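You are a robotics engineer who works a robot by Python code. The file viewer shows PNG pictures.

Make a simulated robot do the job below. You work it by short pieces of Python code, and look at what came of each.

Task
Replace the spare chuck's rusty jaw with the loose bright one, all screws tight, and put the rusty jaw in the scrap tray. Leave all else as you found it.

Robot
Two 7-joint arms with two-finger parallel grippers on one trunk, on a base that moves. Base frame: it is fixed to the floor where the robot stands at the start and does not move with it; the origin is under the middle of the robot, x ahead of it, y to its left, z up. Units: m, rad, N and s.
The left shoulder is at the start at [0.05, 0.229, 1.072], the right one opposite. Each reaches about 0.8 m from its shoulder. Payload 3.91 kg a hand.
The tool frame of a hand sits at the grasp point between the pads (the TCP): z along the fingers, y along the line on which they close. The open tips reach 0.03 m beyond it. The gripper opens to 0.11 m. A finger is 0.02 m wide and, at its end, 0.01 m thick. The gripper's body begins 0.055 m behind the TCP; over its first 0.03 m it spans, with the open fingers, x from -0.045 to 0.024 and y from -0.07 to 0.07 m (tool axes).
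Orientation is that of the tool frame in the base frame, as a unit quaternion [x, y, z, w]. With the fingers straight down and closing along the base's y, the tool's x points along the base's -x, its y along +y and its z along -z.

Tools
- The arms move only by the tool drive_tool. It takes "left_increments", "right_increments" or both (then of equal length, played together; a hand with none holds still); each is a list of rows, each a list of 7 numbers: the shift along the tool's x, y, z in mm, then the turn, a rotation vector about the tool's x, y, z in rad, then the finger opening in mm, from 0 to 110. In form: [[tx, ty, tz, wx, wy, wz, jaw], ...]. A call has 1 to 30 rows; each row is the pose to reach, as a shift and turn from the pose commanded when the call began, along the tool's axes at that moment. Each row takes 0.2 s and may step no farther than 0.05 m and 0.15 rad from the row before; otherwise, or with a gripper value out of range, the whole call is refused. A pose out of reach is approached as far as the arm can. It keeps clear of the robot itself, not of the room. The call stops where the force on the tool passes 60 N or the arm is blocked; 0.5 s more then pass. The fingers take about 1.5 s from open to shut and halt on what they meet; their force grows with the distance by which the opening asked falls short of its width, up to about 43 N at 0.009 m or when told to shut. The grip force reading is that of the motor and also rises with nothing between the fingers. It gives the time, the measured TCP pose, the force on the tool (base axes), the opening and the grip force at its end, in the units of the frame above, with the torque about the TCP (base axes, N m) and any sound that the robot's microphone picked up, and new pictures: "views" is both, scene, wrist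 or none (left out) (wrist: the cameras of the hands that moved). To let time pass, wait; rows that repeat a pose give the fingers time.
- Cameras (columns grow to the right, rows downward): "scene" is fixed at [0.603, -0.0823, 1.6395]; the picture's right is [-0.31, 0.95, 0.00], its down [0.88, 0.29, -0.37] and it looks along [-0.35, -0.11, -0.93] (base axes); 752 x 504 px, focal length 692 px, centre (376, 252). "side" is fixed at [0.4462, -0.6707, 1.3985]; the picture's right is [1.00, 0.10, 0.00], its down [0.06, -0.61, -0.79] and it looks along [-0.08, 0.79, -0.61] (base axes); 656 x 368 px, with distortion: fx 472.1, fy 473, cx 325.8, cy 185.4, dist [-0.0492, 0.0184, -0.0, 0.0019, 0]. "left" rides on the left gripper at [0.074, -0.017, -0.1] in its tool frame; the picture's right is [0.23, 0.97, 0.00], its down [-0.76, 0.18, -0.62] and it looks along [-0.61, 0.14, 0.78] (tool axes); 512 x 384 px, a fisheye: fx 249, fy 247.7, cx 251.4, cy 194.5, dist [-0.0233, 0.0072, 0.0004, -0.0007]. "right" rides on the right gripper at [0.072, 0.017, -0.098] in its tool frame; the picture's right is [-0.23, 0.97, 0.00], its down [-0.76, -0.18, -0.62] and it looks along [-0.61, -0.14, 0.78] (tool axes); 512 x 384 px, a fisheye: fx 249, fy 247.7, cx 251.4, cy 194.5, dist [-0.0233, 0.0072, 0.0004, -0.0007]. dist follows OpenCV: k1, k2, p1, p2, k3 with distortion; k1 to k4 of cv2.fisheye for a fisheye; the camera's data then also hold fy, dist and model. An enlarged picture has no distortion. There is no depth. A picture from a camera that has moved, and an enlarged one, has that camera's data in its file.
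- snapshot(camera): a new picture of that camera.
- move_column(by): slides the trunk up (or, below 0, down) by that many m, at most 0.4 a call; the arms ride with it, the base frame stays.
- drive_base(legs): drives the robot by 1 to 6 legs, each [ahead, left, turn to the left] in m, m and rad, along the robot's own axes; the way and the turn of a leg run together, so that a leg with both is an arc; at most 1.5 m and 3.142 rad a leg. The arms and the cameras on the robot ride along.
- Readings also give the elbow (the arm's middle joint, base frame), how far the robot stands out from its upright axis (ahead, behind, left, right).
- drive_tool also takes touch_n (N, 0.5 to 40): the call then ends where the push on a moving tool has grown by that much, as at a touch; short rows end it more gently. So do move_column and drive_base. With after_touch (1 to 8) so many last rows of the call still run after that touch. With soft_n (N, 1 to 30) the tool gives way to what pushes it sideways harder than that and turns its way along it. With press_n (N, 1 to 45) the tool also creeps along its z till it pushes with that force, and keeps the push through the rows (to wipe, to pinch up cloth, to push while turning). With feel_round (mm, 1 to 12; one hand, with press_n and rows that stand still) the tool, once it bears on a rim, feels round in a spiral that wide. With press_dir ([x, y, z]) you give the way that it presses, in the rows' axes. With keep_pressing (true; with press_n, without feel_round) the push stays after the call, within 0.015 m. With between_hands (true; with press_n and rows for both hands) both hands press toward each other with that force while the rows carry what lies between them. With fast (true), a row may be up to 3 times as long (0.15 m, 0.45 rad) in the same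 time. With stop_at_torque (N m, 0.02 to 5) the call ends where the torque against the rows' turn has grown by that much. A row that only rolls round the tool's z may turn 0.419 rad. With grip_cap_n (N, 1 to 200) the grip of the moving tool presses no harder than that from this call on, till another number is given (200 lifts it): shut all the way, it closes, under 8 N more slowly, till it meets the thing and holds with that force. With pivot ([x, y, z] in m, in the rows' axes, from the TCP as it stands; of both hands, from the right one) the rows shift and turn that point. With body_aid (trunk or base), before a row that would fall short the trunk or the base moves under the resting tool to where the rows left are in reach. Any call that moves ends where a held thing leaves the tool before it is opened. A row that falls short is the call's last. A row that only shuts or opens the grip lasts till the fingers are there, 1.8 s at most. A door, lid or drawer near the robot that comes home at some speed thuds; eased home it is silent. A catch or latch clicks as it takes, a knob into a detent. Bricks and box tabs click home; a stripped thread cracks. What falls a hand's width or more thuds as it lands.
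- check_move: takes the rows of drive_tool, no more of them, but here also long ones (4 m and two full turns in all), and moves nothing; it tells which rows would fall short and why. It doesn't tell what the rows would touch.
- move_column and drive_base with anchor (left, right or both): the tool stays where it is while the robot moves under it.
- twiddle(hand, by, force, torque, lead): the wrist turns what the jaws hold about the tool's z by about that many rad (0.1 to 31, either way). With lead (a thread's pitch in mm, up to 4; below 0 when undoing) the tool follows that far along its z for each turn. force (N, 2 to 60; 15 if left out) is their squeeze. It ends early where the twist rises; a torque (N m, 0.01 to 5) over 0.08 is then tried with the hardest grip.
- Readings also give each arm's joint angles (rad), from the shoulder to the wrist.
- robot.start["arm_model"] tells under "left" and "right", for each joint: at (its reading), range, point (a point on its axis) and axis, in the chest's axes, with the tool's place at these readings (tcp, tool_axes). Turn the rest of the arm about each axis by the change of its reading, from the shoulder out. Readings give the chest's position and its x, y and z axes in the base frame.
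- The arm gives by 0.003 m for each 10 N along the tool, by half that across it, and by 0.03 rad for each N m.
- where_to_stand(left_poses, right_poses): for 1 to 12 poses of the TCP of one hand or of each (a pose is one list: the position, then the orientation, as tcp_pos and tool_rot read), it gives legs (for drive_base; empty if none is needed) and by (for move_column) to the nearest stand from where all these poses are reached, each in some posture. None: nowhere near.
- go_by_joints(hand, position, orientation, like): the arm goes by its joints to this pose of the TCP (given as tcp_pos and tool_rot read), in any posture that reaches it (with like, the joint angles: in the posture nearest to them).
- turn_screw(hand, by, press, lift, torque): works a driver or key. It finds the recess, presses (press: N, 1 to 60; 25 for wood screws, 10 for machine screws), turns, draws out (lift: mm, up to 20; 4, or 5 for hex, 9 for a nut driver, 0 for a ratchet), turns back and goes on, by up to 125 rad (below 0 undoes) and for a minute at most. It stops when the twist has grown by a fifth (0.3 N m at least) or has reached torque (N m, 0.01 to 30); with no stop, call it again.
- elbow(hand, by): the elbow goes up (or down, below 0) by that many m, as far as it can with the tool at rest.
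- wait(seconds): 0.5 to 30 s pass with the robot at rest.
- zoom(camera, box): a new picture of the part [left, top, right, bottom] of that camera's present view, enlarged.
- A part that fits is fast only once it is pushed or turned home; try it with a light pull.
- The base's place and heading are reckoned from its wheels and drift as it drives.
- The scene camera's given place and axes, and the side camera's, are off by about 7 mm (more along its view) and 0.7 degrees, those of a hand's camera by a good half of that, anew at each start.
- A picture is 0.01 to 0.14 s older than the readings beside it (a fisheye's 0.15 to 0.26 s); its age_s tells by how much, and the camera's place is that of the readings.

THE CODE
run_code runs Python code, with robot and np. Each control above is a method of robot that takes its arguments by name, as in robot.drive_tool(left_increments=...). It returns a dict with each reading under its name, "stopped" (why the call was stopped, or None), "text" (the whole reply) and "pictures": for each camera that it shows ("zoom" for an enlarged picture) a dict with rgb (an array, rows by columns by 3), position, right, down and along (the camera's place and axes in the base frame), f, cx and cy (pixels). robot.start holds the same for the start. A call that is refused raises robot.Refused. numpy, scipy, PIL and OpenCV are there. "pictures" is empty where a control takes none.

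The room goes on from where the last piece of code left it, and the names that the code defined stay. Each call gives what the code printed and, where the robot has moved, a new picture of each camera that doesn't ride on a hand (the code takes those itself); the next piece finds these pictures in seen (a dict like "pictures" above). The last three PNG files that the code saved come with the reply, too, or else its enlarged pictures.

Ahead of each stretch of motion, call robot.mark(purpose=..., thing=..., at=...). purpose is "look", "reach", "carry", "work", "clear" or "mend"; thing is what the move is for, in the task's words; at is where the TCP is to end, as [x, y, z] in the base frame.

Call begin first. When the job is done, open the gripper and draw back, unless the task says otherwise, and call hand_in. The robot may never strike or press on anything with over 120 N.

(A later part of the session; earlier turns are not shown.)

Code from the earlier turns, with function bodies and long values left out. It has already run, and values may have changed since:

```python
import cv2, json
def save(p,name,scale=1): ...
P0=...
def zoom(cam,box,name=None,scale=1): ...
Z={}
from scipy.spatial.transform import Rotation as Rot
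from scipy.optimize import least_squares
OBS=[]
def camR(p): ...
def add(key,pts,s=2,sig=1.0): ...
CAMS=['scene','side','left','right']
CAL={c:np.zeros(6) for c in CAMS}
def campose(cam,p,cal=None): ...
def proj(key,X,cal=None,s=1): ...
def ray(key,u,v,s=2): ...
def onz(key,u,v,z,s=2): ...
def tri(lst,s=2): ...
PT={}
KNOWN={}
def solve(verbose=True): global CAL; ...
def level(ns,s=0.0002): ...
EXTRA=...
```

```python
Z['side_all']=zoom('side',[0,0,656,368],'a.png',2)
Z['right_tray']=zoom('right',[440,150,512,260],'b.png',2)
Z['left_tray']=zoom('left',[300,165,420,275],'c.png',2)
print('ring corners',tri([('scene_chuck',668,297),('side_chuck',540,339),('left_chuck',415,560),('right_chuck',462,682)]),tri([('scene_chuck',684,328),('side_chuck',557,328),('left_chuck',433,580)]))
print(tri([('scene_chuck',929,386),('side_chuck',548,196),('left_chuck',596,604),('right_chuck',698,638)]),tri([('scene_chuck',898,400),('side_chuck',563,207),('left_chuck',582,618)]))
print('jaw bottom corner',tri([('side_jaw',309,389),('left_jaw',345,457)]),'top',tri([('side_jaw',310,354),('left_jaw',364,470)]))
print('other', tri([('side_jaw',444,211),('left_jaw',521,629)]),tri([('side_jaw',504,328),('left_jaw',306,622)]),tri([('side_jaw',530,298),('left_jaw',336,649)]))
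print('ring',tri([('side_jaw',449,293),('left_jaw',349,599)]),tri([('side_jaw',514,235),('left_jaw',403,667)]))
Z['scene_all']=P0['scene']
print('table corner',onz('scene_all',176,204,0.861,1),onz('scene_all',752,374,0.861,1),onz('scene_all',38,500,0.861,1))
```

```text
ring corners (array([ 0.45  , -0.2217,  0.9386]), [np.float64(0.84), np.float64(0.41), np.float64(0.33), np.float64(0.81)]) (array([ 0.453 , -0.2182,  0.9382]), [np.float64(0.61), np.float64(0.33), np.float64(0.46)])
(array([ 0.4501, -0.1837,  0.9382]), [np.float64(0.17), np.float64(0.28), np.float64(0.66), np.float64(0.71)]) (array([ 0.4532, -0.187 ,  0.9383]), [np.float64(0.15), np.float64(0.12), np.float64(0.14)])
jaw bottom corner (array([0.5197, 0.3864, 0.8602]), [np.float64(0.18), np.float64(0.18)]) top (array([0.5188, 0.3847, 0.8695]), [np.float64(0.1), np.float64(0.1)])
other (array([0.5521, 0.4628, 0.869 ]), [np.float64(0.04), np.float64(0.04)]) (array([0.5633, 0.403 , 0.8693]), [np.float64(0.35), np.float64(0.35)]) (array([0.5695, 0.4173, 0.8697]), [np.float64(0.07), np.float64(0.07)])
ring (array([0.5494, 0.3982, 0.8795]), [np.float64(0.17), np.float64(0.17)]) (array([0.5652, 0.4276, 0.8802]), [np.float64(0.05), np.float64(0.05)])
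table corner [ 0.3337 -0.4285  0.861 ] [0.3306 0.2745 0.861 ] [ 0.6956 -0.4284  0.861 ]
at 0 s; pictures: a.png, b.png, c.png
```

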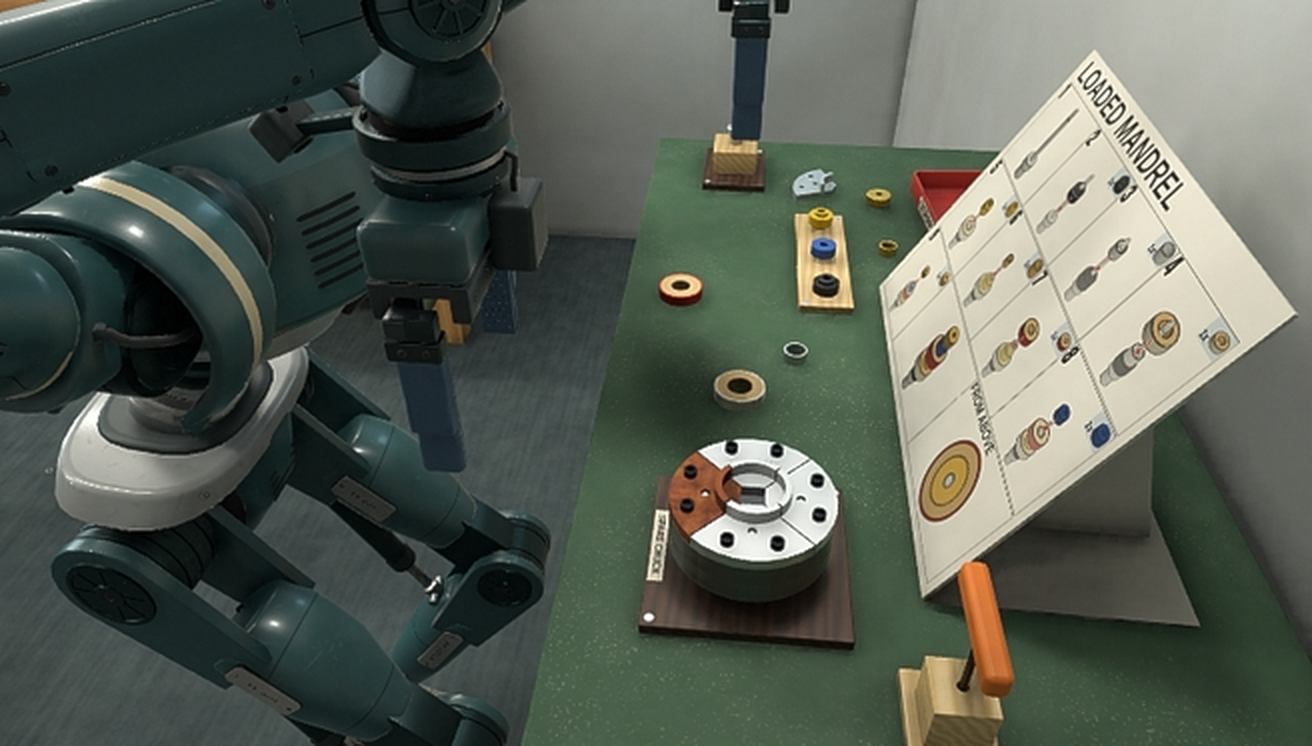

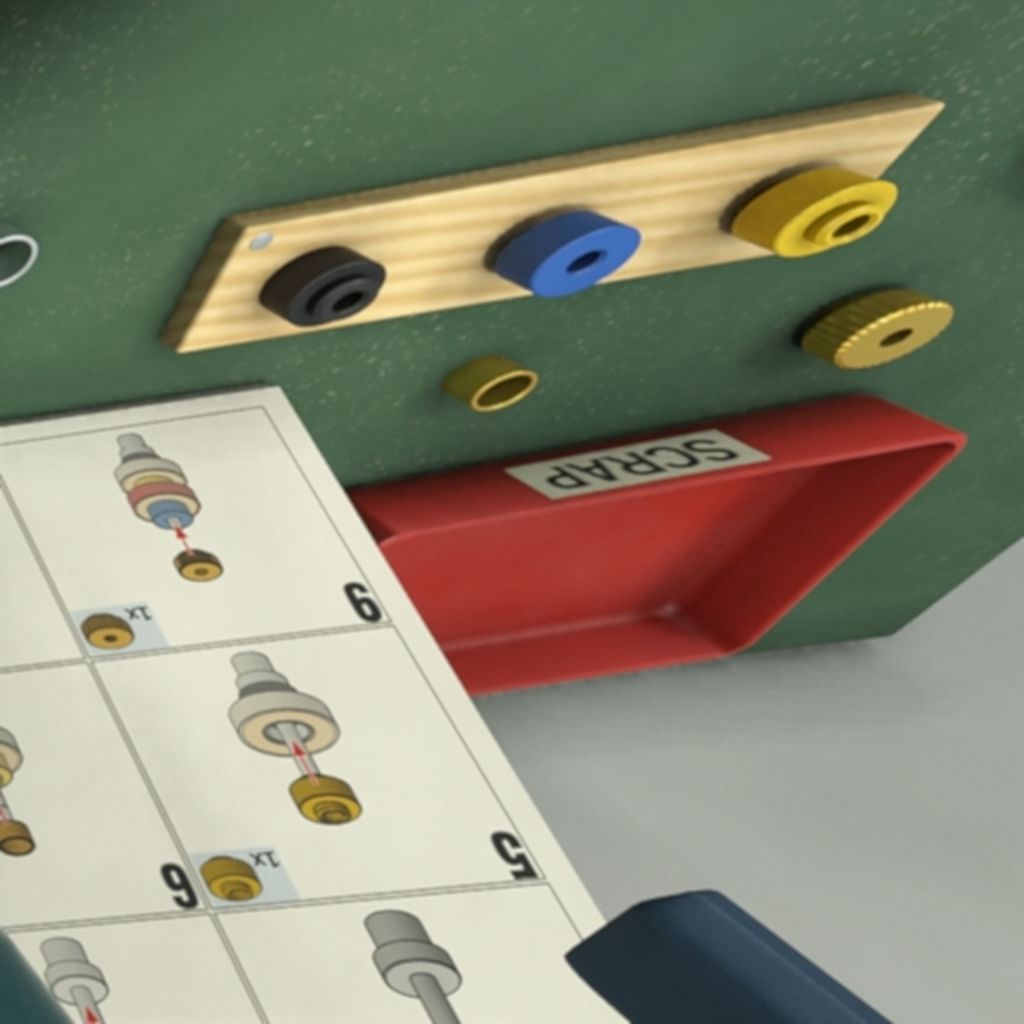

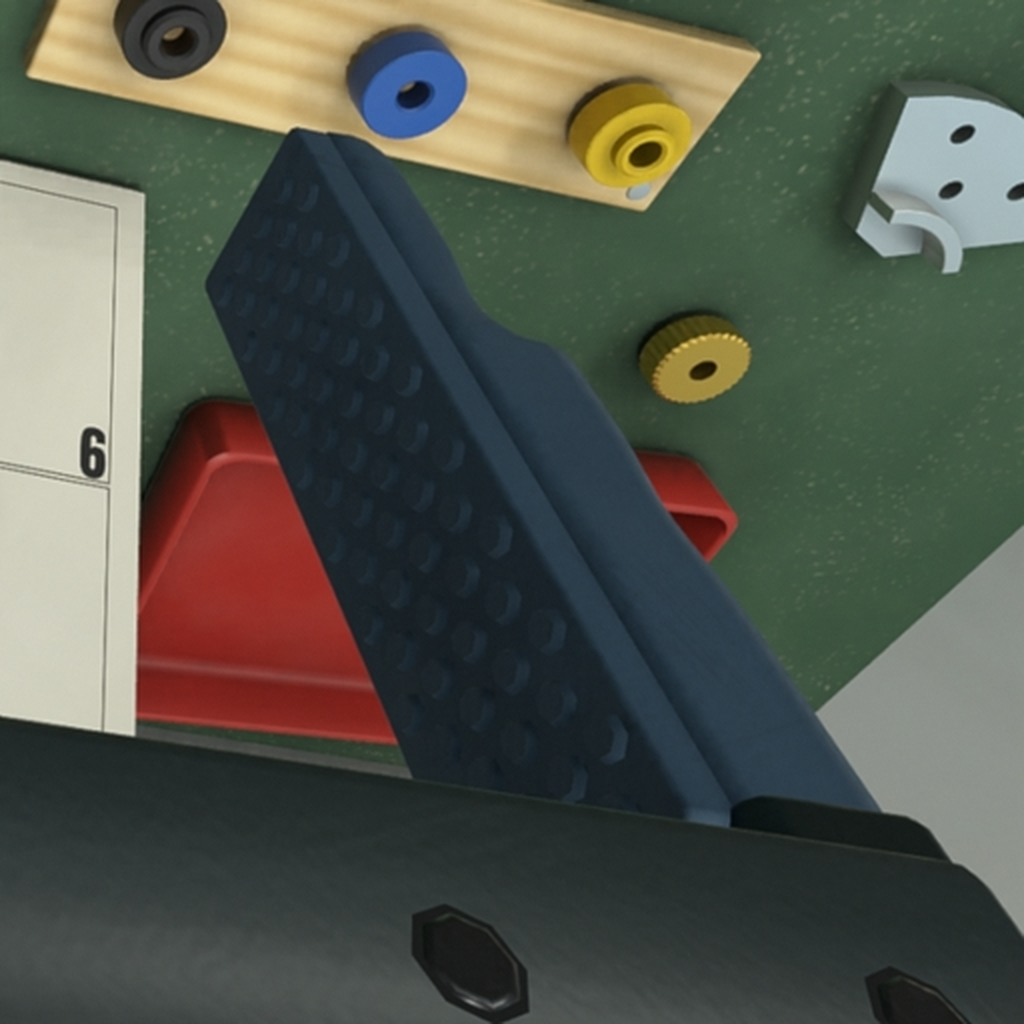

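```python
def tri(lst,s=2):
    A=np.zeros((3,3));b=np.zeros(3);rs=[]
    for k,u,v in lst:
        o,d=ray(k,u,v,s);M=np.eye(3)-np.outer(d,d);A+=M;b+=M@o;rs.append((o,M))
    X=np.linalg.solve(A,b); return X,np.array([round(1000*np.linalg.norm(M@(X-o)),2) for o,M in rs])
add('right_tray',dict(yel=(854,225),knob=(895,337),blue=(584,263),blk=(349,300)))
add('left_tray',dict(yel=(645,152),knob=(703,370),blue=(413,94),blk=(178,39)))
solve(['A','B','h1','h2','hp','kh'])
t1=tri([('side_jaw',975,222),('right_tray',962,437),('left_tray',735,517)]);print('tray -x+y top',t1)
t2=tri([('right_tray',388,540),('left_tray',210,458)]);print('tray -x-y top',t2)
print('tray +x+y',onz('right_tray',742,651,t1[0][2]))
pl0=tri([('side_all',879,287),('right_tray',279,387),('left_tray',145,193)]);print('placard low +y',pl0)
pl1=onz('side_all',925,596,pl0[0][2]);print(pl1)
def ony(key,u,v,y,s=2):
    o,d=ray(key,u,v,s); return o+d*(y-o[1])/d[1]
print('placard top',ony('side_all',1094,51,pl0[0][1]),ony('side_all',1297,315,pl1[1]))
for n,uv,zz in [('wheel',(740,384),0.875),('ring',(795,349),0.87),('redwheel',(681,285),0.875),('mandrel',(735,143),0.91)]: print(n,onz('side_all',*uv,zz))
# key handle: fit rounded box to silhouettes
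def mask_orange(key):
    im=Z[key]['rgb'].astype(float); r_,g_,b_=im[...,0],im[...,1],im[...,2]
    m=((r_>1.45*g_)&(r_>90)).astype(np.uint8)
    n,lab,st,_=cv2.connectedComponentsWithStats(m); i=1+np.argmax(st[1:,4]); return (lab==i).astype(np.uint8)
dirs=np.array([[np.cos(a),np.sin(a)] for a in np.linspace(0,2*np.pi,180,endpoint=False)])
def support(m):
    v,u=np.nonzero(m); h=cv2.convexHull(np.stack([u,v],1).astype(np.float32))[:,0]+0.5; return (h@dirs.T).max(0)+0.3
ii=np.arange(400)+.5; sph=np.stack([np.sqrt(1-(1-2*ii/400)**2)*np.cos(np.pi*(1+5**.5)*ii),np.sqrt(1-(1-2*ii/400)**2)*np.sin(np.pi*(1+5**.5)*ii),1-2*ii/400],1)
def hpts(x):
    return (np.sign(sph)*(x[6:9]-x[9])+sph*x[9])@Rot.from_rotvec(x[3:6]).as_matrix().T+x[:3]
ks=['scene_key','side_key','left_key']; S={k:support(mask_orange(k)) for k in ks}
res=least_squares(lambda x:np.concatenate([(proj(k,hpts(x))@dirs.T).max(0)-S[k] for k in ks]),[0.6,-0.333,0.98,0,0,0,.008,.045,.009,.004],x_scale=.001)
print(res.x,np.sqrt(np.mean(res.fun**2))); HK=res.x
```

```text
scene [ 0.0008  0.0018  0.0004 -0.0055  0.0009  0.0065]
side [-0.0007  0.0005 -0.0028 -0.0033 -0.0007 -0.0005]
left [-0.0017 -0.0011  0.006   0.0034  0.0052 -0.0038]
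right [ 0.001   0.0005 -0.0092 -0.0037 -0.003   0.0008]
left_chuck rms px 0.33; left_jaw rms px 0.21; left_key rms px 0.35; left_tray rms px 0.34; right_chuck rms px 0.47; right_tray rms px 0.32; scene_chuck rms px 0.27; scene_key rms px 0.17; side_chuck rms px 0.39; side_jaw rms px 0.19; side_key rms px 0.29; 
A [ 0.4234 -0.22    0.9333] [2.7 2.2 4.1]
B [ 0.4235 -0.1859  0.9333] [2.7 2.2 4.1]
h1 [0.5254 0.4087 0.8702] [4.1 7.9 6.1]
h2 [0.5386 0.4398 0.8703] [4.2 8.3 6.1]
hp [0.5429 0.4196 0.8702] [4.2 8.  6.1]
kh [ 0.5993 -0.3328  0.9088] [3.5 2.7 4.3]
tray -x+y top (array([0.6664, 0.4245, 0.8897]), array([0.71, 0.08, 0.69]))
tray -x-y top (array([0.6783, 0.2381, 0.8922]), array([1.1, 1.1]))
tray +x+y [0.8007 0.4401 0.8897]
placard low +y (array([0.6034, 0.1878, 0.8656]), array([0.95, 0.73, 0.3 ]))
[ 0.5977 -0.2298  0.8656]
placard top [0.7541 0.1878 1.1226] [ 0.7493 -0.2298  1.1204]
wheel [ 0.4582 -0.0087  0.875 ]
ring [0.51   0.0577 0.87  ]
redwheel [0.3915 0.1541 0.875 ]
mandrel [0.4379 0.4426 0.91  ]
[ 0.5993 -0.3328  0.9679  0.0025  0.0136 -0.0015  0.0079  0.042   0.0089  0.0052] 0.4067662831472951
at 0 s; pictures: none, as the robot has not moved
```

```python
def Rdown(yaw_deg):
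    a=np.radians(yaw_deg); x=np.array([np.cos(a),np.sin(a),0]); z=np.array([0,0,-1.]); return Rot.from_matrix(np.array([x,np.cross(z,x),z]).T)
def pose(p,yaw): return list(map(float,p))+list(map(float,Rdown(yaw).as_quat()))
Lp=[pose((0.445,-0.203,0.96),-90),pose((0.445,-0.203,1.02),-90),pose((0.4235,-0.22,1.02),-90),pose((0.552,0.416,0.90),-113)]
Rp=[pose((0.599,-0.333,0.975),90),pose((0.599,-0.333,1.06),90),pose((0.4235,-0.186,1.045),90)]
print(robot.where_to_stand(left_poses=Lp,right_poses=Rp)['text'])
print(robot.where_to_stand(left_poses=Lp+[pose((0.738,0.338,0.905),-90),pose((0.738,0.338,0.96),-90)],right_poses=Rp)['text'])
m=robot.start['arm_model']['left']; pt=np.array(m['point']); print(np.linalg.norm(pt[3]-pt[1]),np.linalg.norm(pt[5]-pt[3]))
Z['left_mand']=zoom('left',[420,110,500,190],'a.png',2)
Z['right_legs']=zoom('right',[180,0,512,130],'b.png',2)
```

```text
legs: [[0.15, -0.075, 0.0]]
by: 0.0
legs: [[0.15, 0.0, 0.0], [0.0, 0.0, -0.262]]
by: 0.1
0.31063847153886137 0.30071815708400446
at 0 s; pictures: scene, side, a.png, b.png
```

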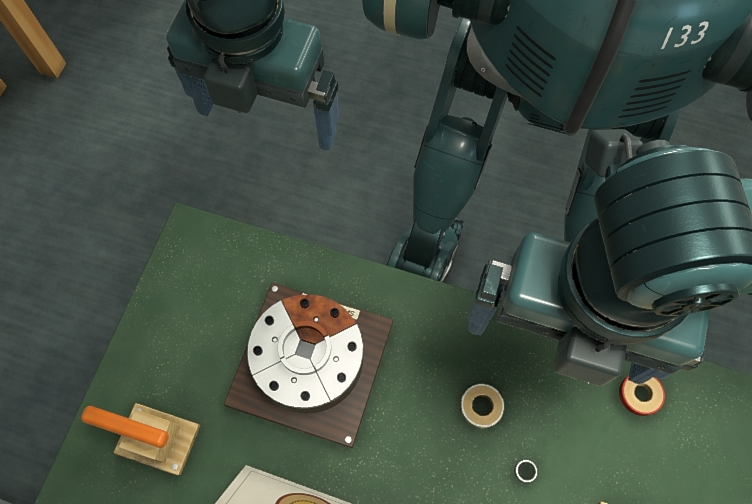

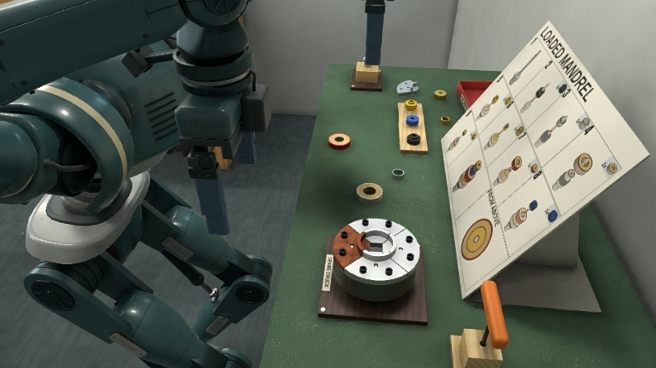

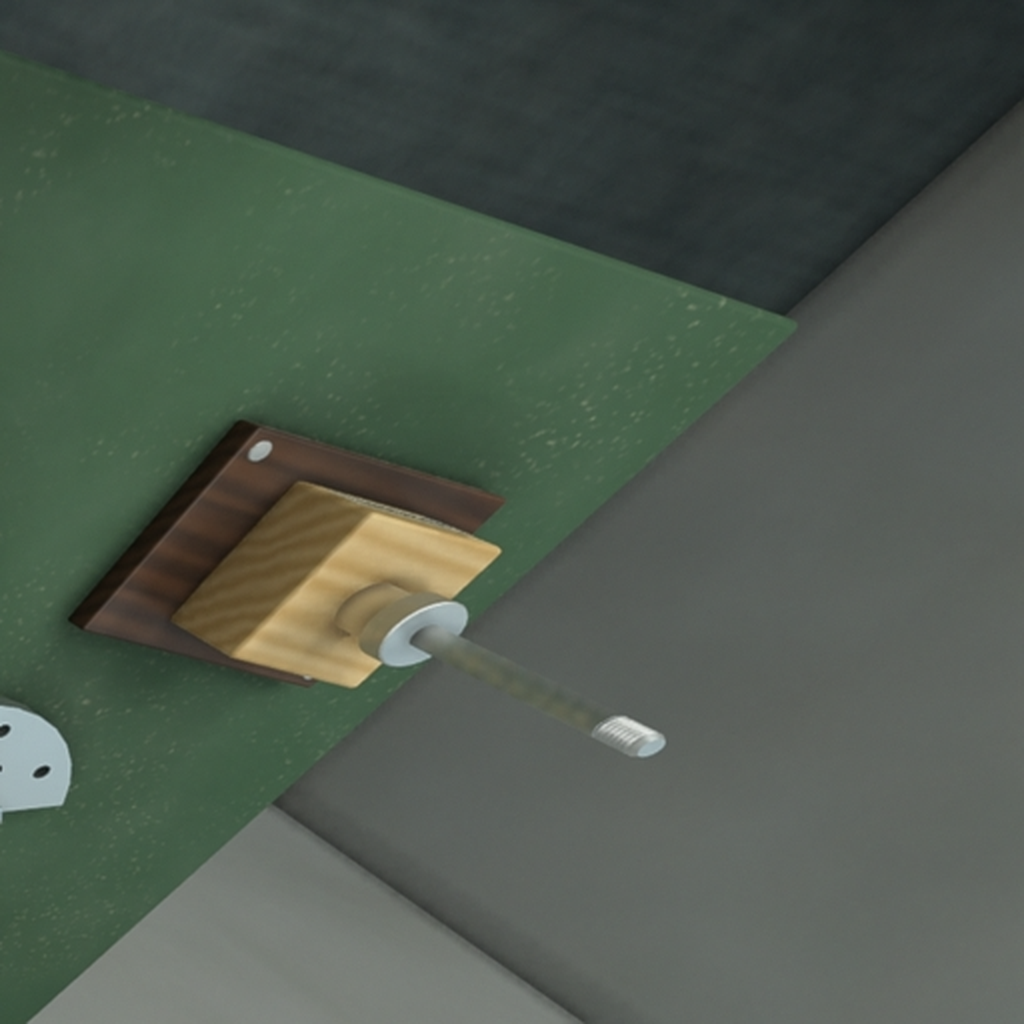

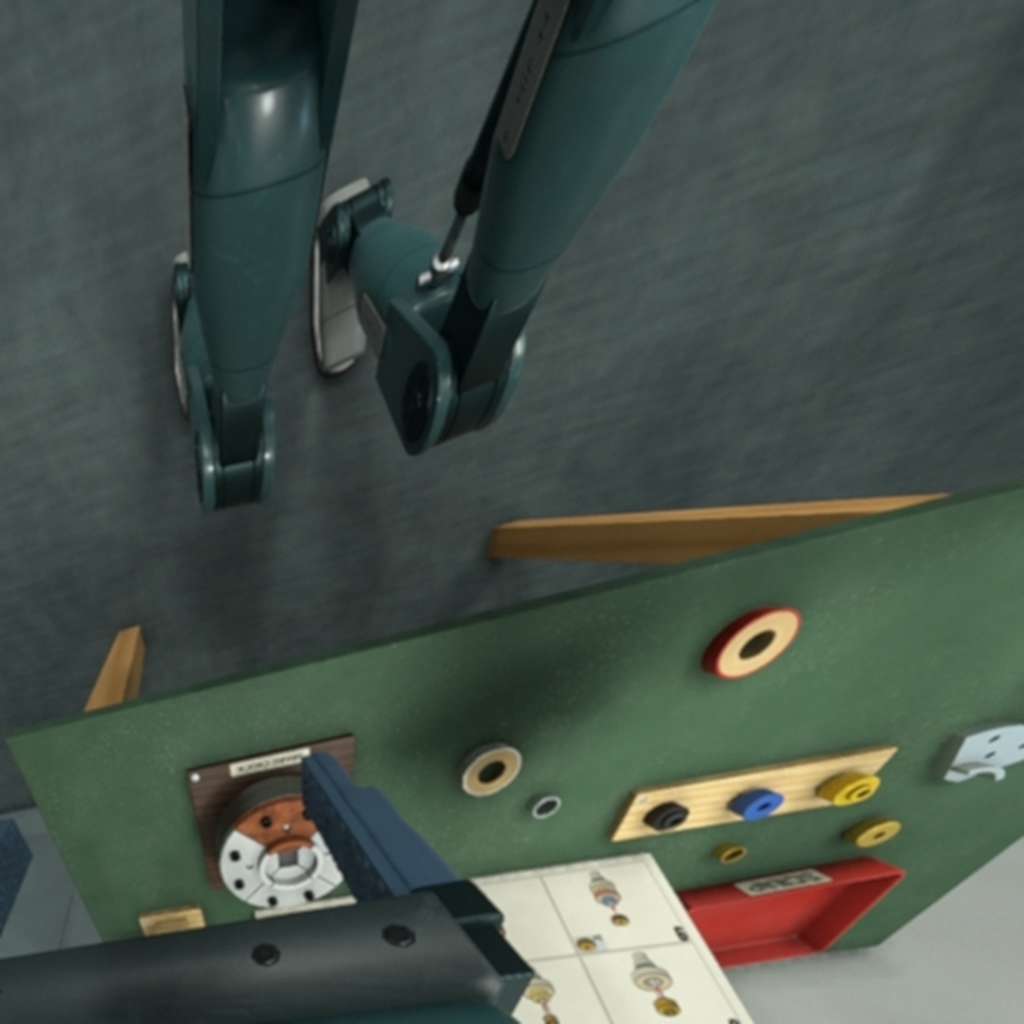

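```python
AM=robot.start['arm_model']
def fk(side,q):
    m=AM[side]; R=np.eye(3); t=np.zeros(3); pts=[];axs=[]
    for i in range(7):
        p=np.array(m['point'][i]); a=np.array(m['axis'][i]); a=a/np.linalg.norm(a)
        pts.append(R@p+t);axs.append(R@a)
        Ri=cv2.Rodrigues(a*(q[i]-m['at'][i]))[0]
        t=t+R@(p-Ri@p); R=R@Ri
    return R@np.array(m['tcp'])+t, R@np.array(m['tool_axes']).T, np.array(pts),np.array(axs)
def ik(side,p,Rm,stand,q0=None):
    x,y,h,dz=stand; Rb=Rot.from_euler('z',h).as_matrix()
    pl=Rb.T@(np.array(p)-[x,y,1.072+dz]); Rl=Rb.T@Rm
    rg=np.array(AM[side]['range'])
    def f(q):
        P,R,pts,_=fk(side,q); mg=np.minimum(q-rg[:,0],rg[:,1]-q)
        return np.concatenate([(P-pl)*300,cv2.Rodrigues(R@Rl.T)[0].ravel()*60,np.exp(-3*mg)])
    r=least_squares(f,q0 if q0 is not None else AM[side]['at'],bounds=(rg[:,0],rg[:,1]),max_nfev=80)
    q=r.x; mg=np.minimum(q-rg[:,0],rg[:,1]-q)
    return q,np.linalg.norm(r.fun[:3])/300,mg.min(),Rb@fk(side,q)[2][3]+[x,y,1.072+dz]
T=[('left',(0.445,-0.203,0.96),-90),('left',(0.4235,-0.22,1.0),-90),('left',(0.552,0.416,0.90),-113),('left',(0.738,0.32,0.905),-90),('left',(0.40,-0.075,0.90),-90),('right',(0.599,-0.333,0.97),90),('right',(0.4235,-0.186,1.04),90)]
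for st in [(0.15,0,-0.262,0.1),(0.12,0,-0.262,0.06),(0.12,-0.03,-0.262,0.06),(0.10,-0.03,-0.35,0.06),(0.13,-0.075,0,0.06)]:
    print(st)
    for s,p,yw in T:
        q,e,mg,el=ik(s,p,Rdown(yw).as_matrix(),st); print('  ',s,p,q.round(2),'err',round(e*1000,1),'mg',round(mg,2),'elbow',el.round(2))
o,d=ray('left_mand',650,745); print('mandrel top',ony('left_mand',650,745,0.443), onz('left_mand',360,606,0.905))
```

```text
(0.15, 0, -0.262, 0.1)
   left (0.445, -0.203, 0.96) [ 1.65 -0.1  -1.71  1.61 -1.49  1.42  0.39] err 0.0 mg 0.3 elbow [0.54 0.08 1.19]
   left (0.4235, -0.22, 1.0) [ 1.76 -0.17 -1.68  1.57 -1.38  1.43  0.41] err 0.0 mg 0.23 elbow [0.53 0.06 1.23]
   left (0.552, 0.416, 0.9) [ 0.71  1.84 -1.16  1.97 -1.54  1.1  -1.54] err 0.0 mg 0.54 elbow [0.3  0.51 1.23]
   left (0.738, 0.32, 0.905) [ 1.5   1.15 -1.71  1.36 -1.56  1.36 -1.1 ] err 0.0 mg 0.65 elbow [0.47 0.44 1.16]
   left (0.4, -0.075, 0.9) [ 1.56  0.19 -1.85  2.14 -1.74  1.34  0.67] err 0.0 mg 0.37 elbow [0.57 0.17 1.16]
   right (0.599, -0.333, 0.97) [-1.15  2.57  0.89  1.53 -1.17  1.16 -1.08] err 1.9 mg 0.0 elbow [ 0.34 -0.45  1.27]
   right (0.4235, -0.186, 1.04) [-0.94  2.53  1.15  2.27 -1.19  1.24 -0.35] err 0.1 mg 0.04 elbow [ 0.31 -0.45  1.32]
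(0.12, 0, -0.262, 0.06)
   left (0.445, -0.203, 0.96) [ 1.78 -0.08 -1.72  1.54 -1.35  1.41  0.28] err 0.0 mg 0.32 elbow [0.51 0.09 1.19]
   left (0.4235, -0.22, 1.0) [ 1.89 -0.14 -1.69  1.5  -1.25  1.44  0.29] err 0.0 mg 0.26 elbow [0.49 0.07 1.22]
   left (0.552, 0.416, 0.9) [ 0.82  1.78 -1.08  1.9  -1.51  1.29 -1.56] err 0.0 mg 0.61 elbow [0.28 0.51 1.17]
   left (0.738, 0.32, 0.905) [ 1.63  1.07 -1.79  1.21 -1.49  1.42 -1.17] err 0.0 mg 0.58 elbow [0.46 0.42 1.14]
   left (0.4, -0.075, 0.9) [ 1.7   0.24 -1.83  2.12 -1.58  1.31  0.55] err 0.0 mg 0.4 elbow [0.54 0.18 1.17]
   right (0.599, -0.333, 0.97) [-1.15  2.57  1.    1.44 -1.17  1.27 -1.13] err 9.8 mg 0.0 elbow [ 0.31 -0.45  1.23]
   right (0.4235, -0.186, 1.04) [-0.92  2.55  1.22  2.12 -1.09  1.35 -0.45] err 0.1 mg 0.02 elbow [ 0.28 -0.44  1.29]
(0.12, -0.03, -0.262, 0.06)
   left (0.445, -0.203, 0.96) [ 1.81  0.01 -1.75  1.67 -1.34  1.38  0.3 ] err 0.0 mg 0.41 elbow [0.52 0.08 1.2 ]
   left (0.4235, -0.22, 1.0) [ 1.92 -0.05 -1.71  1.63 -1.23  1.4   0.32] err 0.0 mg 0.35 elbow [0.5  0.07 1.23]
   left (0.552, 0.416, 0.9) [ 1.01  1.8  -1.25  1.83 -1.51  1.32 -1.67] err 0.0 mg 0.69 elbow [0.27 0.48 1.16]
   left (0.738, 0.32, 0.905) [ 1.62  1.1  -1.78  1.17 -1.48  1.43 -1.25] err 0.0 mg 0.58 elbow [0.45 0.4  1.14]
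   left (0.4, -0.075, 0.9) [ 1.71  0.33 -1.85  2.21 -1.6   1.31  0.56] err 0.0 mg 0.3 elbow [0.54 0.18 1.17]
   right (0.599, -0.333, 0.97) [-1.15  2.57  1.04  1.51 -1.2   1.24 -1.04] err 16.4 mg 0.0 elbow [ 0.31 -0.48  1.23]
   right (0.4235, -0.186, 1.04) [-1.15  2.57  1.48  2.12 -1.2   1.49 -0.31] err 5.6 mg 0.0 elbow [ 0.31 -0.48  1.24]
(0.1, -0.03, -0.35, 0.06)
   left (0.445, -0.203, 0.96) [ 1.84  0.13 -1.79  1.71 -1.33  1.36  0.3 ] err 0.0 mg 0.53 elbow [0.51 0.08 1.21]
   left (0.4235, -0.22, 1.0) [ 1.94  0.06 -1.76  1.67 -1.21  1.38  0.32] err 0.0 mg 0.46 elbow [0.5  0.07 1.24]
   left (0.552, 0.416, 0.9) [ 1.05  1.88 -1.33  1.79 -1.47  1.28 -1.71] err 0.0 mg 0.68 elbow [0.27 0.47 1.17]
   left (0.738, 0.32, 0.905) [ 1.61  1.19 -1.76  1.14 -1.49  1.44 -1.28] err 0.0 mg 0.57 elbow [0.45 0.39 1.13]
   left (0.4, -0.075, 0.9) [ 1.71  0.46 -1.86  2.24 -1.61  1.32  0.55] err 0.0 mg 0.27 elbow [0.53 0.18 1.17]
   right (0.599, -0.333, 0.97) [-1.15  2.57  1.06  1.55 -1.22  1.11 -1.07] err 50.4 mg 0.0 elbow [ 0.25 -0.49  1.23]
   right (0.4235, -0.186, 1.04) [-1.15  2.57  1.46  2.07 -1.21  1.39 -0.46] err 26.5 mg 0.0 elbow [ 0.25 -0.49  1.24]
(0.13, -0.075, 0, 0.06)
   left (0.445, -0.203, 0.96) [ 1.78 -0.13 -1.69  1.64 -1.37  1.41  0.18] err 0.0 mg 0.27 elbow [0.48 0.09 1.19]
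   left (0.4235, -0.22, 1.0) [ 1.91 -0.19 -1.65  1.62 -1.24  1.42  0.2 ] err 0.0 mg 0.21 elbow [0.46 0.08 1.23]
   left (0.552, 0.416, 0.9) [ 1.56  1.39 -1.69  1.58 -1.57  1.44 -1.77] err 0.0 mg 0.57 elbow [0.26 0.46 1.13]
   left (0.738, 0.32, 0.905) [ 1.59  0.64 -1.79  0.74 -1.4   1.44 -1.49] err 0.0 mg 0.57 elbow [0.44 0.32 1.13]
   left (0.4, -0.075, 0.9) [ 1.7   0.22 -1.83  2.17 -1.59  1.31  0.36] err 0.0 mg 0.34 elbow [0.48 0.2  1.17]
   right (0.599, -0.333, 0.97) [-0.92  2.39  0.76  1.75 -1.15  1.2  -0.84] err 0.1 mg 0.18 elbow [ 0.38 -0.51  1.26]
   right (0.4235, -0.186, 1.04) [-0.86  2.49  1.23  2.29 -1.06  1.31 -0.09] err 0.1 mg 0.07 elbow [ 0.38 -0.48  1.3 ]
mandrel top [0.4368 0.443  1.0022] [0.4395 0.4553 0.905 ]
at 0 s; pictures: none, as the robot has not moved
```

```python
for s,p,yw in T[-2:]+[('right',(0.599,-0.333,1.07),90),('right',(0.45,-0.38,1.06),90)]:
    q,e,mg,el=ik(s,p,Rdown(yw).as_matrix(),(0.1186,-0.0156,-0.262,0.08),[1.8,0.8,-1.8,1.8,-1.3,1.4,-1.0]); print('  ',s,p,q.round(2),'err',round(e*1000,1),'mg',round(mg,2),'elbow',el.round(2))
ST=dict(robot.start)
def upd(r,show=True):
    ST.update({k:v for k,v in r.items() if k not in('pictures',)})
    if show: print(r['text'])
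    return r
robot.mark(purpose='reach',thing='the spare chuck and its key',at=[0.338,-0.368,1.188])
upd(robot.move_column(by=0.08),False)
r=upd(robot.drive_base(legs=[[0.12,0,-0.262]]))
```

```text
right (0.599, -0.333, 0.97) [ 1.77  0.55 -1.87  1.37 -1.36  1.42 -1.06] err 0.0 mg 0.59 elbow [ 0.33 -0.46  1.2 ]
   right (0.4235, -0.186, 1.04) [ 2.08  0.56 -1.83  2.13 -1.19  1.37 -0.36] err 0.0 mg 0.39 elbow [ 0.3  -0.46  1.28]
   right (0.599, -0.333, 1.07) [ 2.01  0.51 -1.96  1.3  -1.16  1.53 -1.12] err 0.0 mg 0.48 elbow [ 0.32 -0.45  1.26]
   right (0.45, -0.38, 1.06) [ 2.15  1.01 -1.96  1.93 -1.26  1.57 -0.97] err 0.0 mg 0.44 elbow [ 0.19 -0.53  1.24]
clock: 3.1
left_tcp_pos: [0.5546, -0.1254, 1.2411]
left_tool_rot: [0.133, 0.991, -0.001, 0.0]
left_ft_force: [-0.6, 0.3, -0.1]
left_ft_torque: [-0.03, -0.02, 0.0]
left_grip_width: 0.1097
left_finger_force: 0.0
left_joint angles: [2.066, 0.134, -1.372, 1.164, -1.192, 1.986, -1.979]
left_elbow: [0.4977, 0.14, 1.3019]
right_tcp_pos: [0.3383, -0.3724, 1.1877]
right_tool_rot: [0.134, 0.991, 0.002, 0.0]
right_ft_force: [-0.2, -0.5, 0.3]
right_ft_torque: [0.0, 0.03, 0.0]
right_grip_width: 0.1099
right_finger_force: 0.0
right_joint angles: [-0.089, 2.149, 0.649, 2.079, -0.81, 1.684, -2.365]
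right_elbow: [0.073, -0.5033, 1.3295]
trunk travel left (down, up): [-0.373, 0.13]
robot x, y, heading: [0.1227, -0.0138, -0.27]
stands out: [0.491, 0.295, 0.319, 0.556]
chest position: [0.1228, -0.0164, 1.153]
chest axes: [[0.9642, -0.2652, -0.0005], [0.2652, 0.9642, 0.0002], [0.0004, -0.0003, 1.0]]
at 3 s; pictures: scene, side
```

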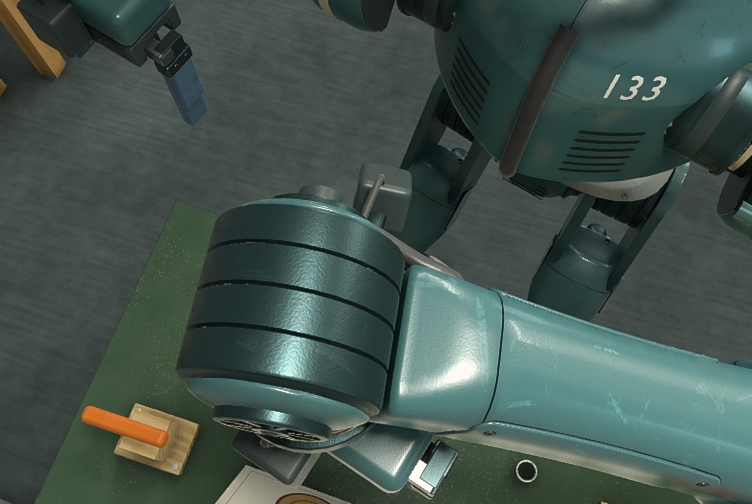

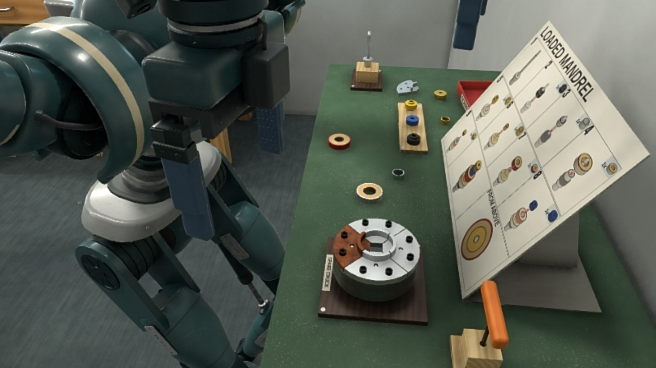

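```python
def fullproj(cam,X,p=None):
    if p is None: p=robot.snapshot(camera=cam)['pictures'][cam]
    o,R=campose(cam,p); q=(np.atleast_2d(X)-o)@R
    K=np.array([[p['f'],0,p['cx']],[0,p.get('fy',p['f']),p['cy']],[0,0,1.]])
    if p.get('model')=='fisheye': uv=cv2.fisheye.projectPoints(q[None].astype(float),np.zeros(3),np.zeros(3),K,np.array(p['dist'],float))[0][0]
    else: uv=cv2.projectPoints(q.astype(float),np.zeros(3),np.zeros(3),K,np.array(p.get('dist',np.zeros(5)),float))[0][:,0]
    return uv,p
def look(key,X,rad,name=None,scale=2):
    cam=key.split('_')[0]
    uv,p=fullproj(cam,np.array(X)+rad*sph)
    H,W=p['rgb'].shape[:2]
    box=[max(0,uv[:,0].min()),max(0,uv[:,1].min()),min(W,uv[:,0].max()),min(H,uv[:,1].max())]
    Z[key]=zoom(cam,[int(round(b)) for b in box],name,scale); return Z[key]
look('left_c1',(0.4695,-0.203,0.92),0.075,'a.png'); look('right_c1',(0.50,-0.25,0.92),0.14,'b.png')
save(robot.snapshot(camera='right')['pictures']['right'],'c.png',2)
Cp=np.array(ST['chest position']);Ca=np.array(ST['chest axes']).T
q0=np.array(ST['right_joint angles']);q1=np.array([1.95,0.52,-1.93,1.32,-1.2,1.5,-1.1])
for t in np.linspace(0,1,9):
    P,R,pts,_=fk('right',q0+(q1-q0)*t); print((Ca@P+Cp).round(3),(Ca@R[:,2]).round(2),(Ca@pts[3]+Cp).round(2))
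```

```text
[ 0.34  -0.372  1.188] [ 0. -0. -1.] [ 0.07 -0.5   1.33]
[ 0.34  -0.434  1.18 ] [ 0.13  0.19 -0.97] [ 0.03 -0.53  1.27]
[ 0.351 -0.474  1.147] [ 0.23  0.37 -0.9 ] [ 0.03 -0.54  1.21]
[ 0.383 -0.481  1.103] [ 0.26  0.52 -0.81] [ 0.05 -0.56  1.15]
[ 0.432 -0.456  1.064] [ 0.22  0.63 -0.75] [ 0.11 -0.56  1.12]
[ 0.486 -0.409  1.038] [ 0.11  0.65 -0.75] [ 0.17 -0.55  1.11]
[ 0.531 -0.359  1.025] [ 0.01  0.56 -0.83] [ 0.24 -0.53  1.13]
[ 0.568 -0.329  1.024] [-0.04  0.34 -0.94] [ 0.29 -0.5   1.18]
[ 0.602 -0.334  1.045] [-0.01  0.01 -1.  ] [ 0.33 -0.45  1.25]
at 3 s; pictures: a.png, b.png, c.png
```

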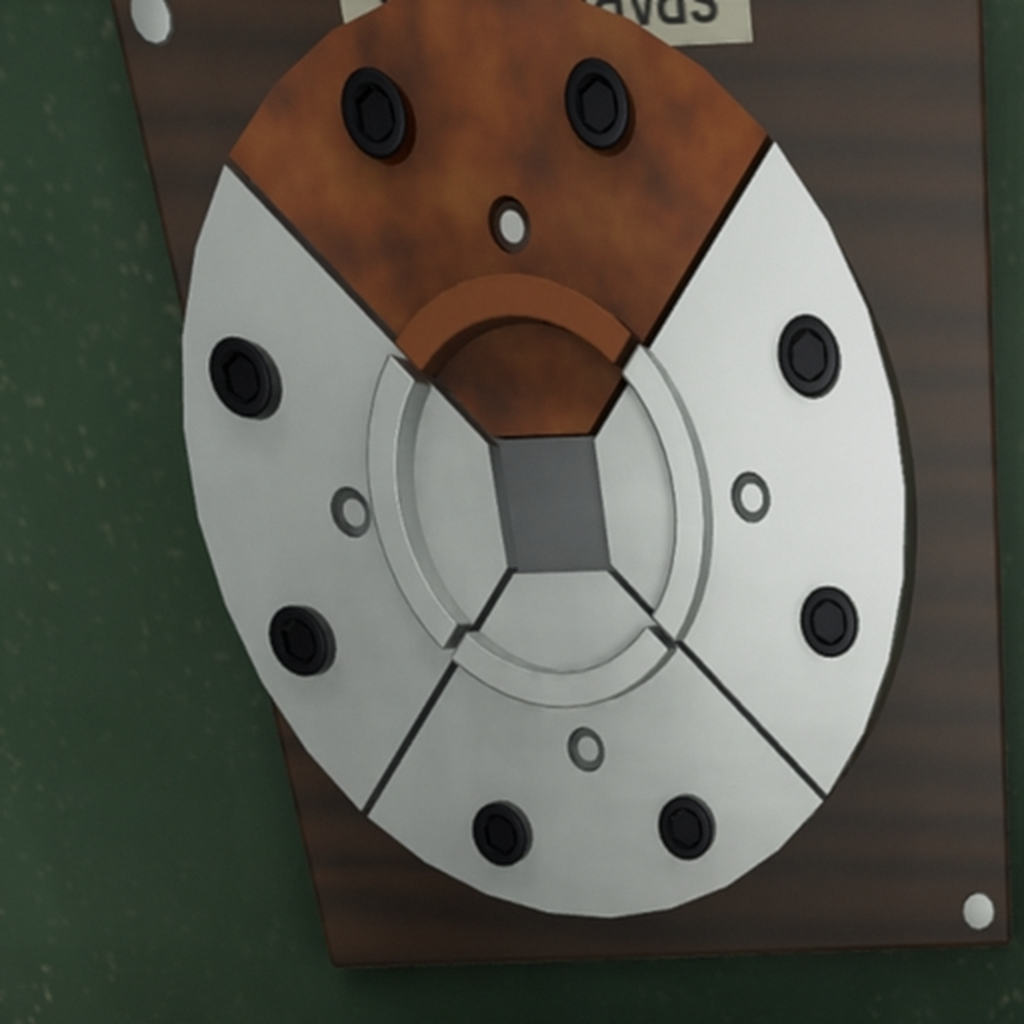

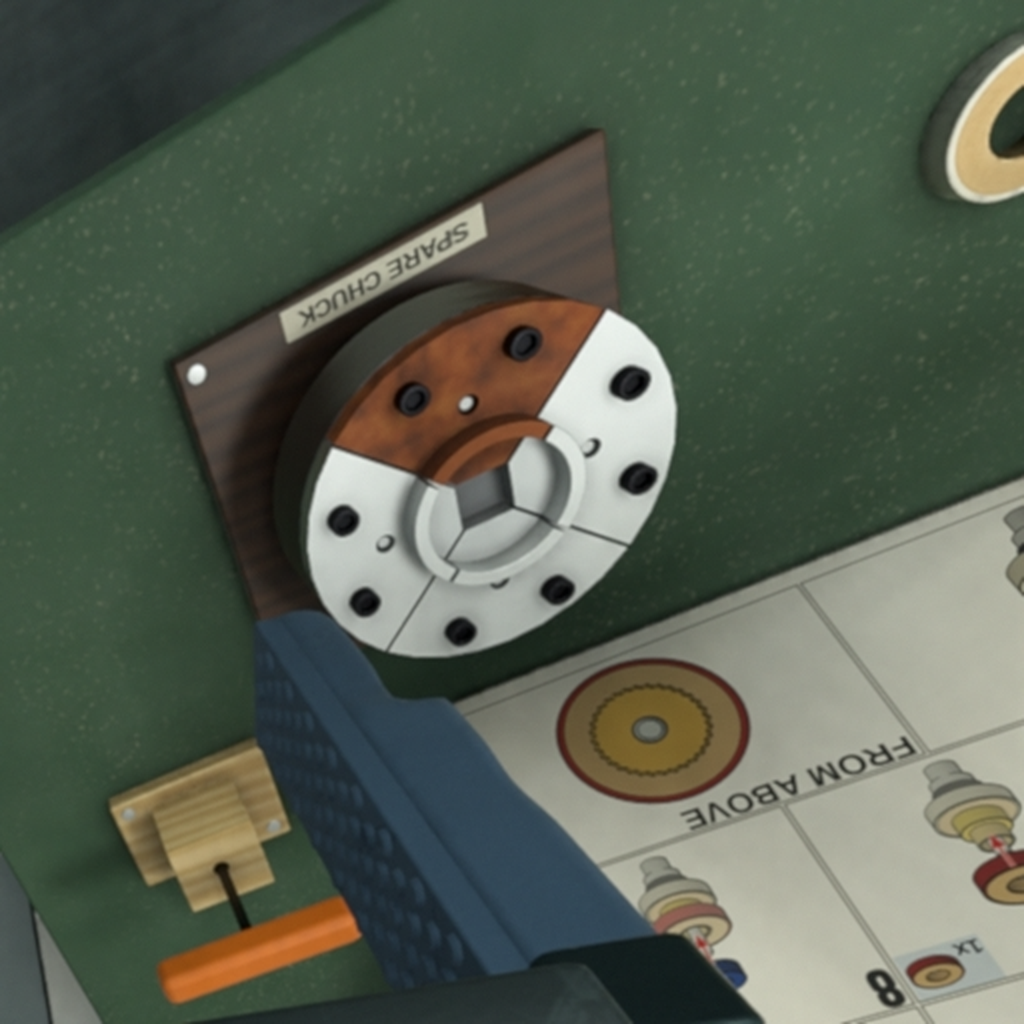

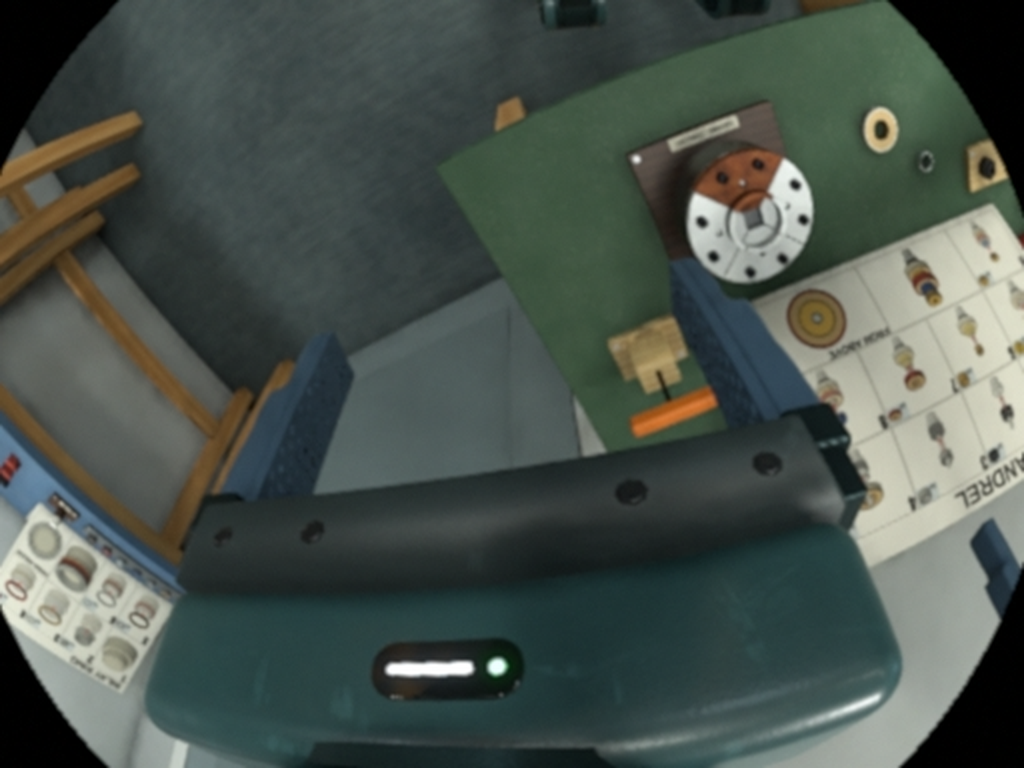

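```python
add('left_c1',dict(A=(374,112),B=(596,103),C=(807,354),D=(828,621),E=(685,828),F=(499,834),G=(298,640),H=(241,376),pr=(509,224),py=(750,497),px=(586,749),pmy=(350,511),gmm=(228,163),gmp=(773,139),gpp=(826,798),gpm=(365,813)))
add('right_c1',dict(A=(413,400),B=(525,344),C=(634,384),D=(641,481),E=(560,592),F=(462,634),G=(366,604),H=(344,522),pr=(468,404),py=(591,447),pmy=(385,543),gmm=(332,446),gmp=(606,309),gpp=(627,547),gpm=(387,652),bs0=(197,374),ks0=(129,814),ks1=(273,826),kh=(222,869),kpm=(194,910),kpp=(273,881)))
from scipy.interpolate import PchipInterpolator
def cur(h): return np.array(ST[h+'_tcp_pos'],float),Rot.from_quat(ST[h+'_tool_rot'])
JAW={'left':110,'right':110}
def plan(h,p=None,R=None,jaw=None,via=(),v=0.2,w=0.55,n=None,d=None,jaw_by=1.0,rot_span=(0,1)):
    p0,R0=cur(h)
    if d is not None: p=p0+np.array(d,float)
    if p is None: p=p0
    R=R0 if R is None else R
    jaw=JAW[h] if jaw is None else jaw
    W=np.array([p0]+[np.array(x,float) for x in via]+[np.array(p,float)])
    s=np.concatenate([[0],np.cumsum(np.linalg.norm(np.diff(W,axis=0),axis=1)+1e-9)]); L=s[-1]
    path=PchipInterpolator(s/L,W,axis=0); rv=(R0.inv()*R).as_rotvec()
    if n is None: n=int(np.clip(np.ceil(max(L/v,np.linalg.norm(rv)/w/(rot_span[1]-rot_span[0]))/0.2),1,30))
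    while True:
        k=np.arange(n)+.5; sp=np.minimum(1,np.minimum(k,n-k)/min(3,max(1,n/3))); u=np.cumsum(sp)/sp.sum()
        ur=np.clip((u-rot_span[0])/(rot_span[1]-rot_span[0]),0,1)
        rows=np.column_stack([R0.inv().apply(path(u)-p0)*1000,ur[:,None]*rv,JAW[h]+(jaw-JAW[h])*np.minimum(1,(np.arange(n)+1)/n/jaw_by)])
        dd=np.diff(np.vstack([np.zeros(6),rows[:,:6]]),axis=0)
        if (np.linalg.norm(dd[:,:3],axis=1).max()<49 and np.linalg.norm(dd[:,3:],axis=1).max()<0.148) or n>=30: break
        n+=1
    return rows.tolist()
def run(h,rows,show=True,**kw):
    r=robot.drive_tool(**{h+'_increments':rows},**kw); JAW[h]=rows[-1][6]; upd(r,False)
    if show: brief(h,r)
    return r
def brief(h,r):
    p,R=cur(h); M=R.as_matrix()
    print(h,'t',r['clock'],'pos',p,'yaw',round(np.degrees(np.arctan2(M[1,0],M[0,0])),1),'z',M[:,2].round(4),'F',r[h+'_ft_force'],'T',r[h+'_ft_torque'],'w',r[h+'_grip_width'],'gf',r[h+'_finger_force'],'q',r[h+'_joint angles'],'elbow',r[h+'_elbow'],'stopped',r['stopped'])
    known=('clock','left_','right_','trunk','robot x','stands','chest')
    ex=[l for l in r['text'].split('\n') if not l.startswith(known)]
    if ex: print('  >>',' | '.join(ex))
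def move(h,p=None,R=None,jaw=None,opts={},**kw): return run(h,plan(h,p,R,jaw,**kw),**opts)
rows=plan('left',(0.48,0.05,1.08),jaw=60)
print(robot.check_move(left_increments=rows)['text'])
robot.mark(purpose='clear',thing='room over the spare chuck for the key',at=[0.48,0.05,1.08])
run('left',rows)
robot.mark(purpose='reach',thing='hex key',at=[0.599,-0.333,0.968])
r=upd(robot.go_by_joints(hand='right',position=[0.599,-0.333,1.08],orientation=list(Rdown(90).as_quat()),like=[2.0,0.52,-1.95,1.3,-1.17,1.53,-1.1]),False); brief('right',r)
look('right_k1',(0.599,-0.333,0.94),0.06,'a.png'); look('left_c2',(0.4695,-0.203,0.92),0.075,'b.png'); look('side_k1',(0.599,-0.333,1.02),0.08,'c.png')
```

```text
every row is in reach
left t 5.2 pos [0.4779 0.049  1.0824] yaw 164.6 z [-0.0005 -0.004  -1.    ] F [-0.8, -0.1, 0.0] T [-0.01, 0.02, -0.02] w 0.06 gf 0.0 q [2.025, 0.848, -1.62, 2.217, -1.157, 1.62, -1.768] elbow [0.4841, 0.3502, 1.2487] stopped None
  >> left joints allow a turn about the tool's z of: [1.222, -5.236]
right t 9.8 pos [ 0.5989 -0.3326  1.0806] yaw 90.0 z [ 0.0028  0.0028 -1.    ] F [0.0, 1.1, 0.3] T [-0.01, 0.0, -0.01] w 0.1099 gf 0.0 q [1.998, 0.515, -1.895, 1.302, -1.187, 1.569, -1.114] elbow [0.3214, -0.4495, 1.2639] stopped None
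at 10 s; pictures: scene, side, a.png, b.png, c.png
```

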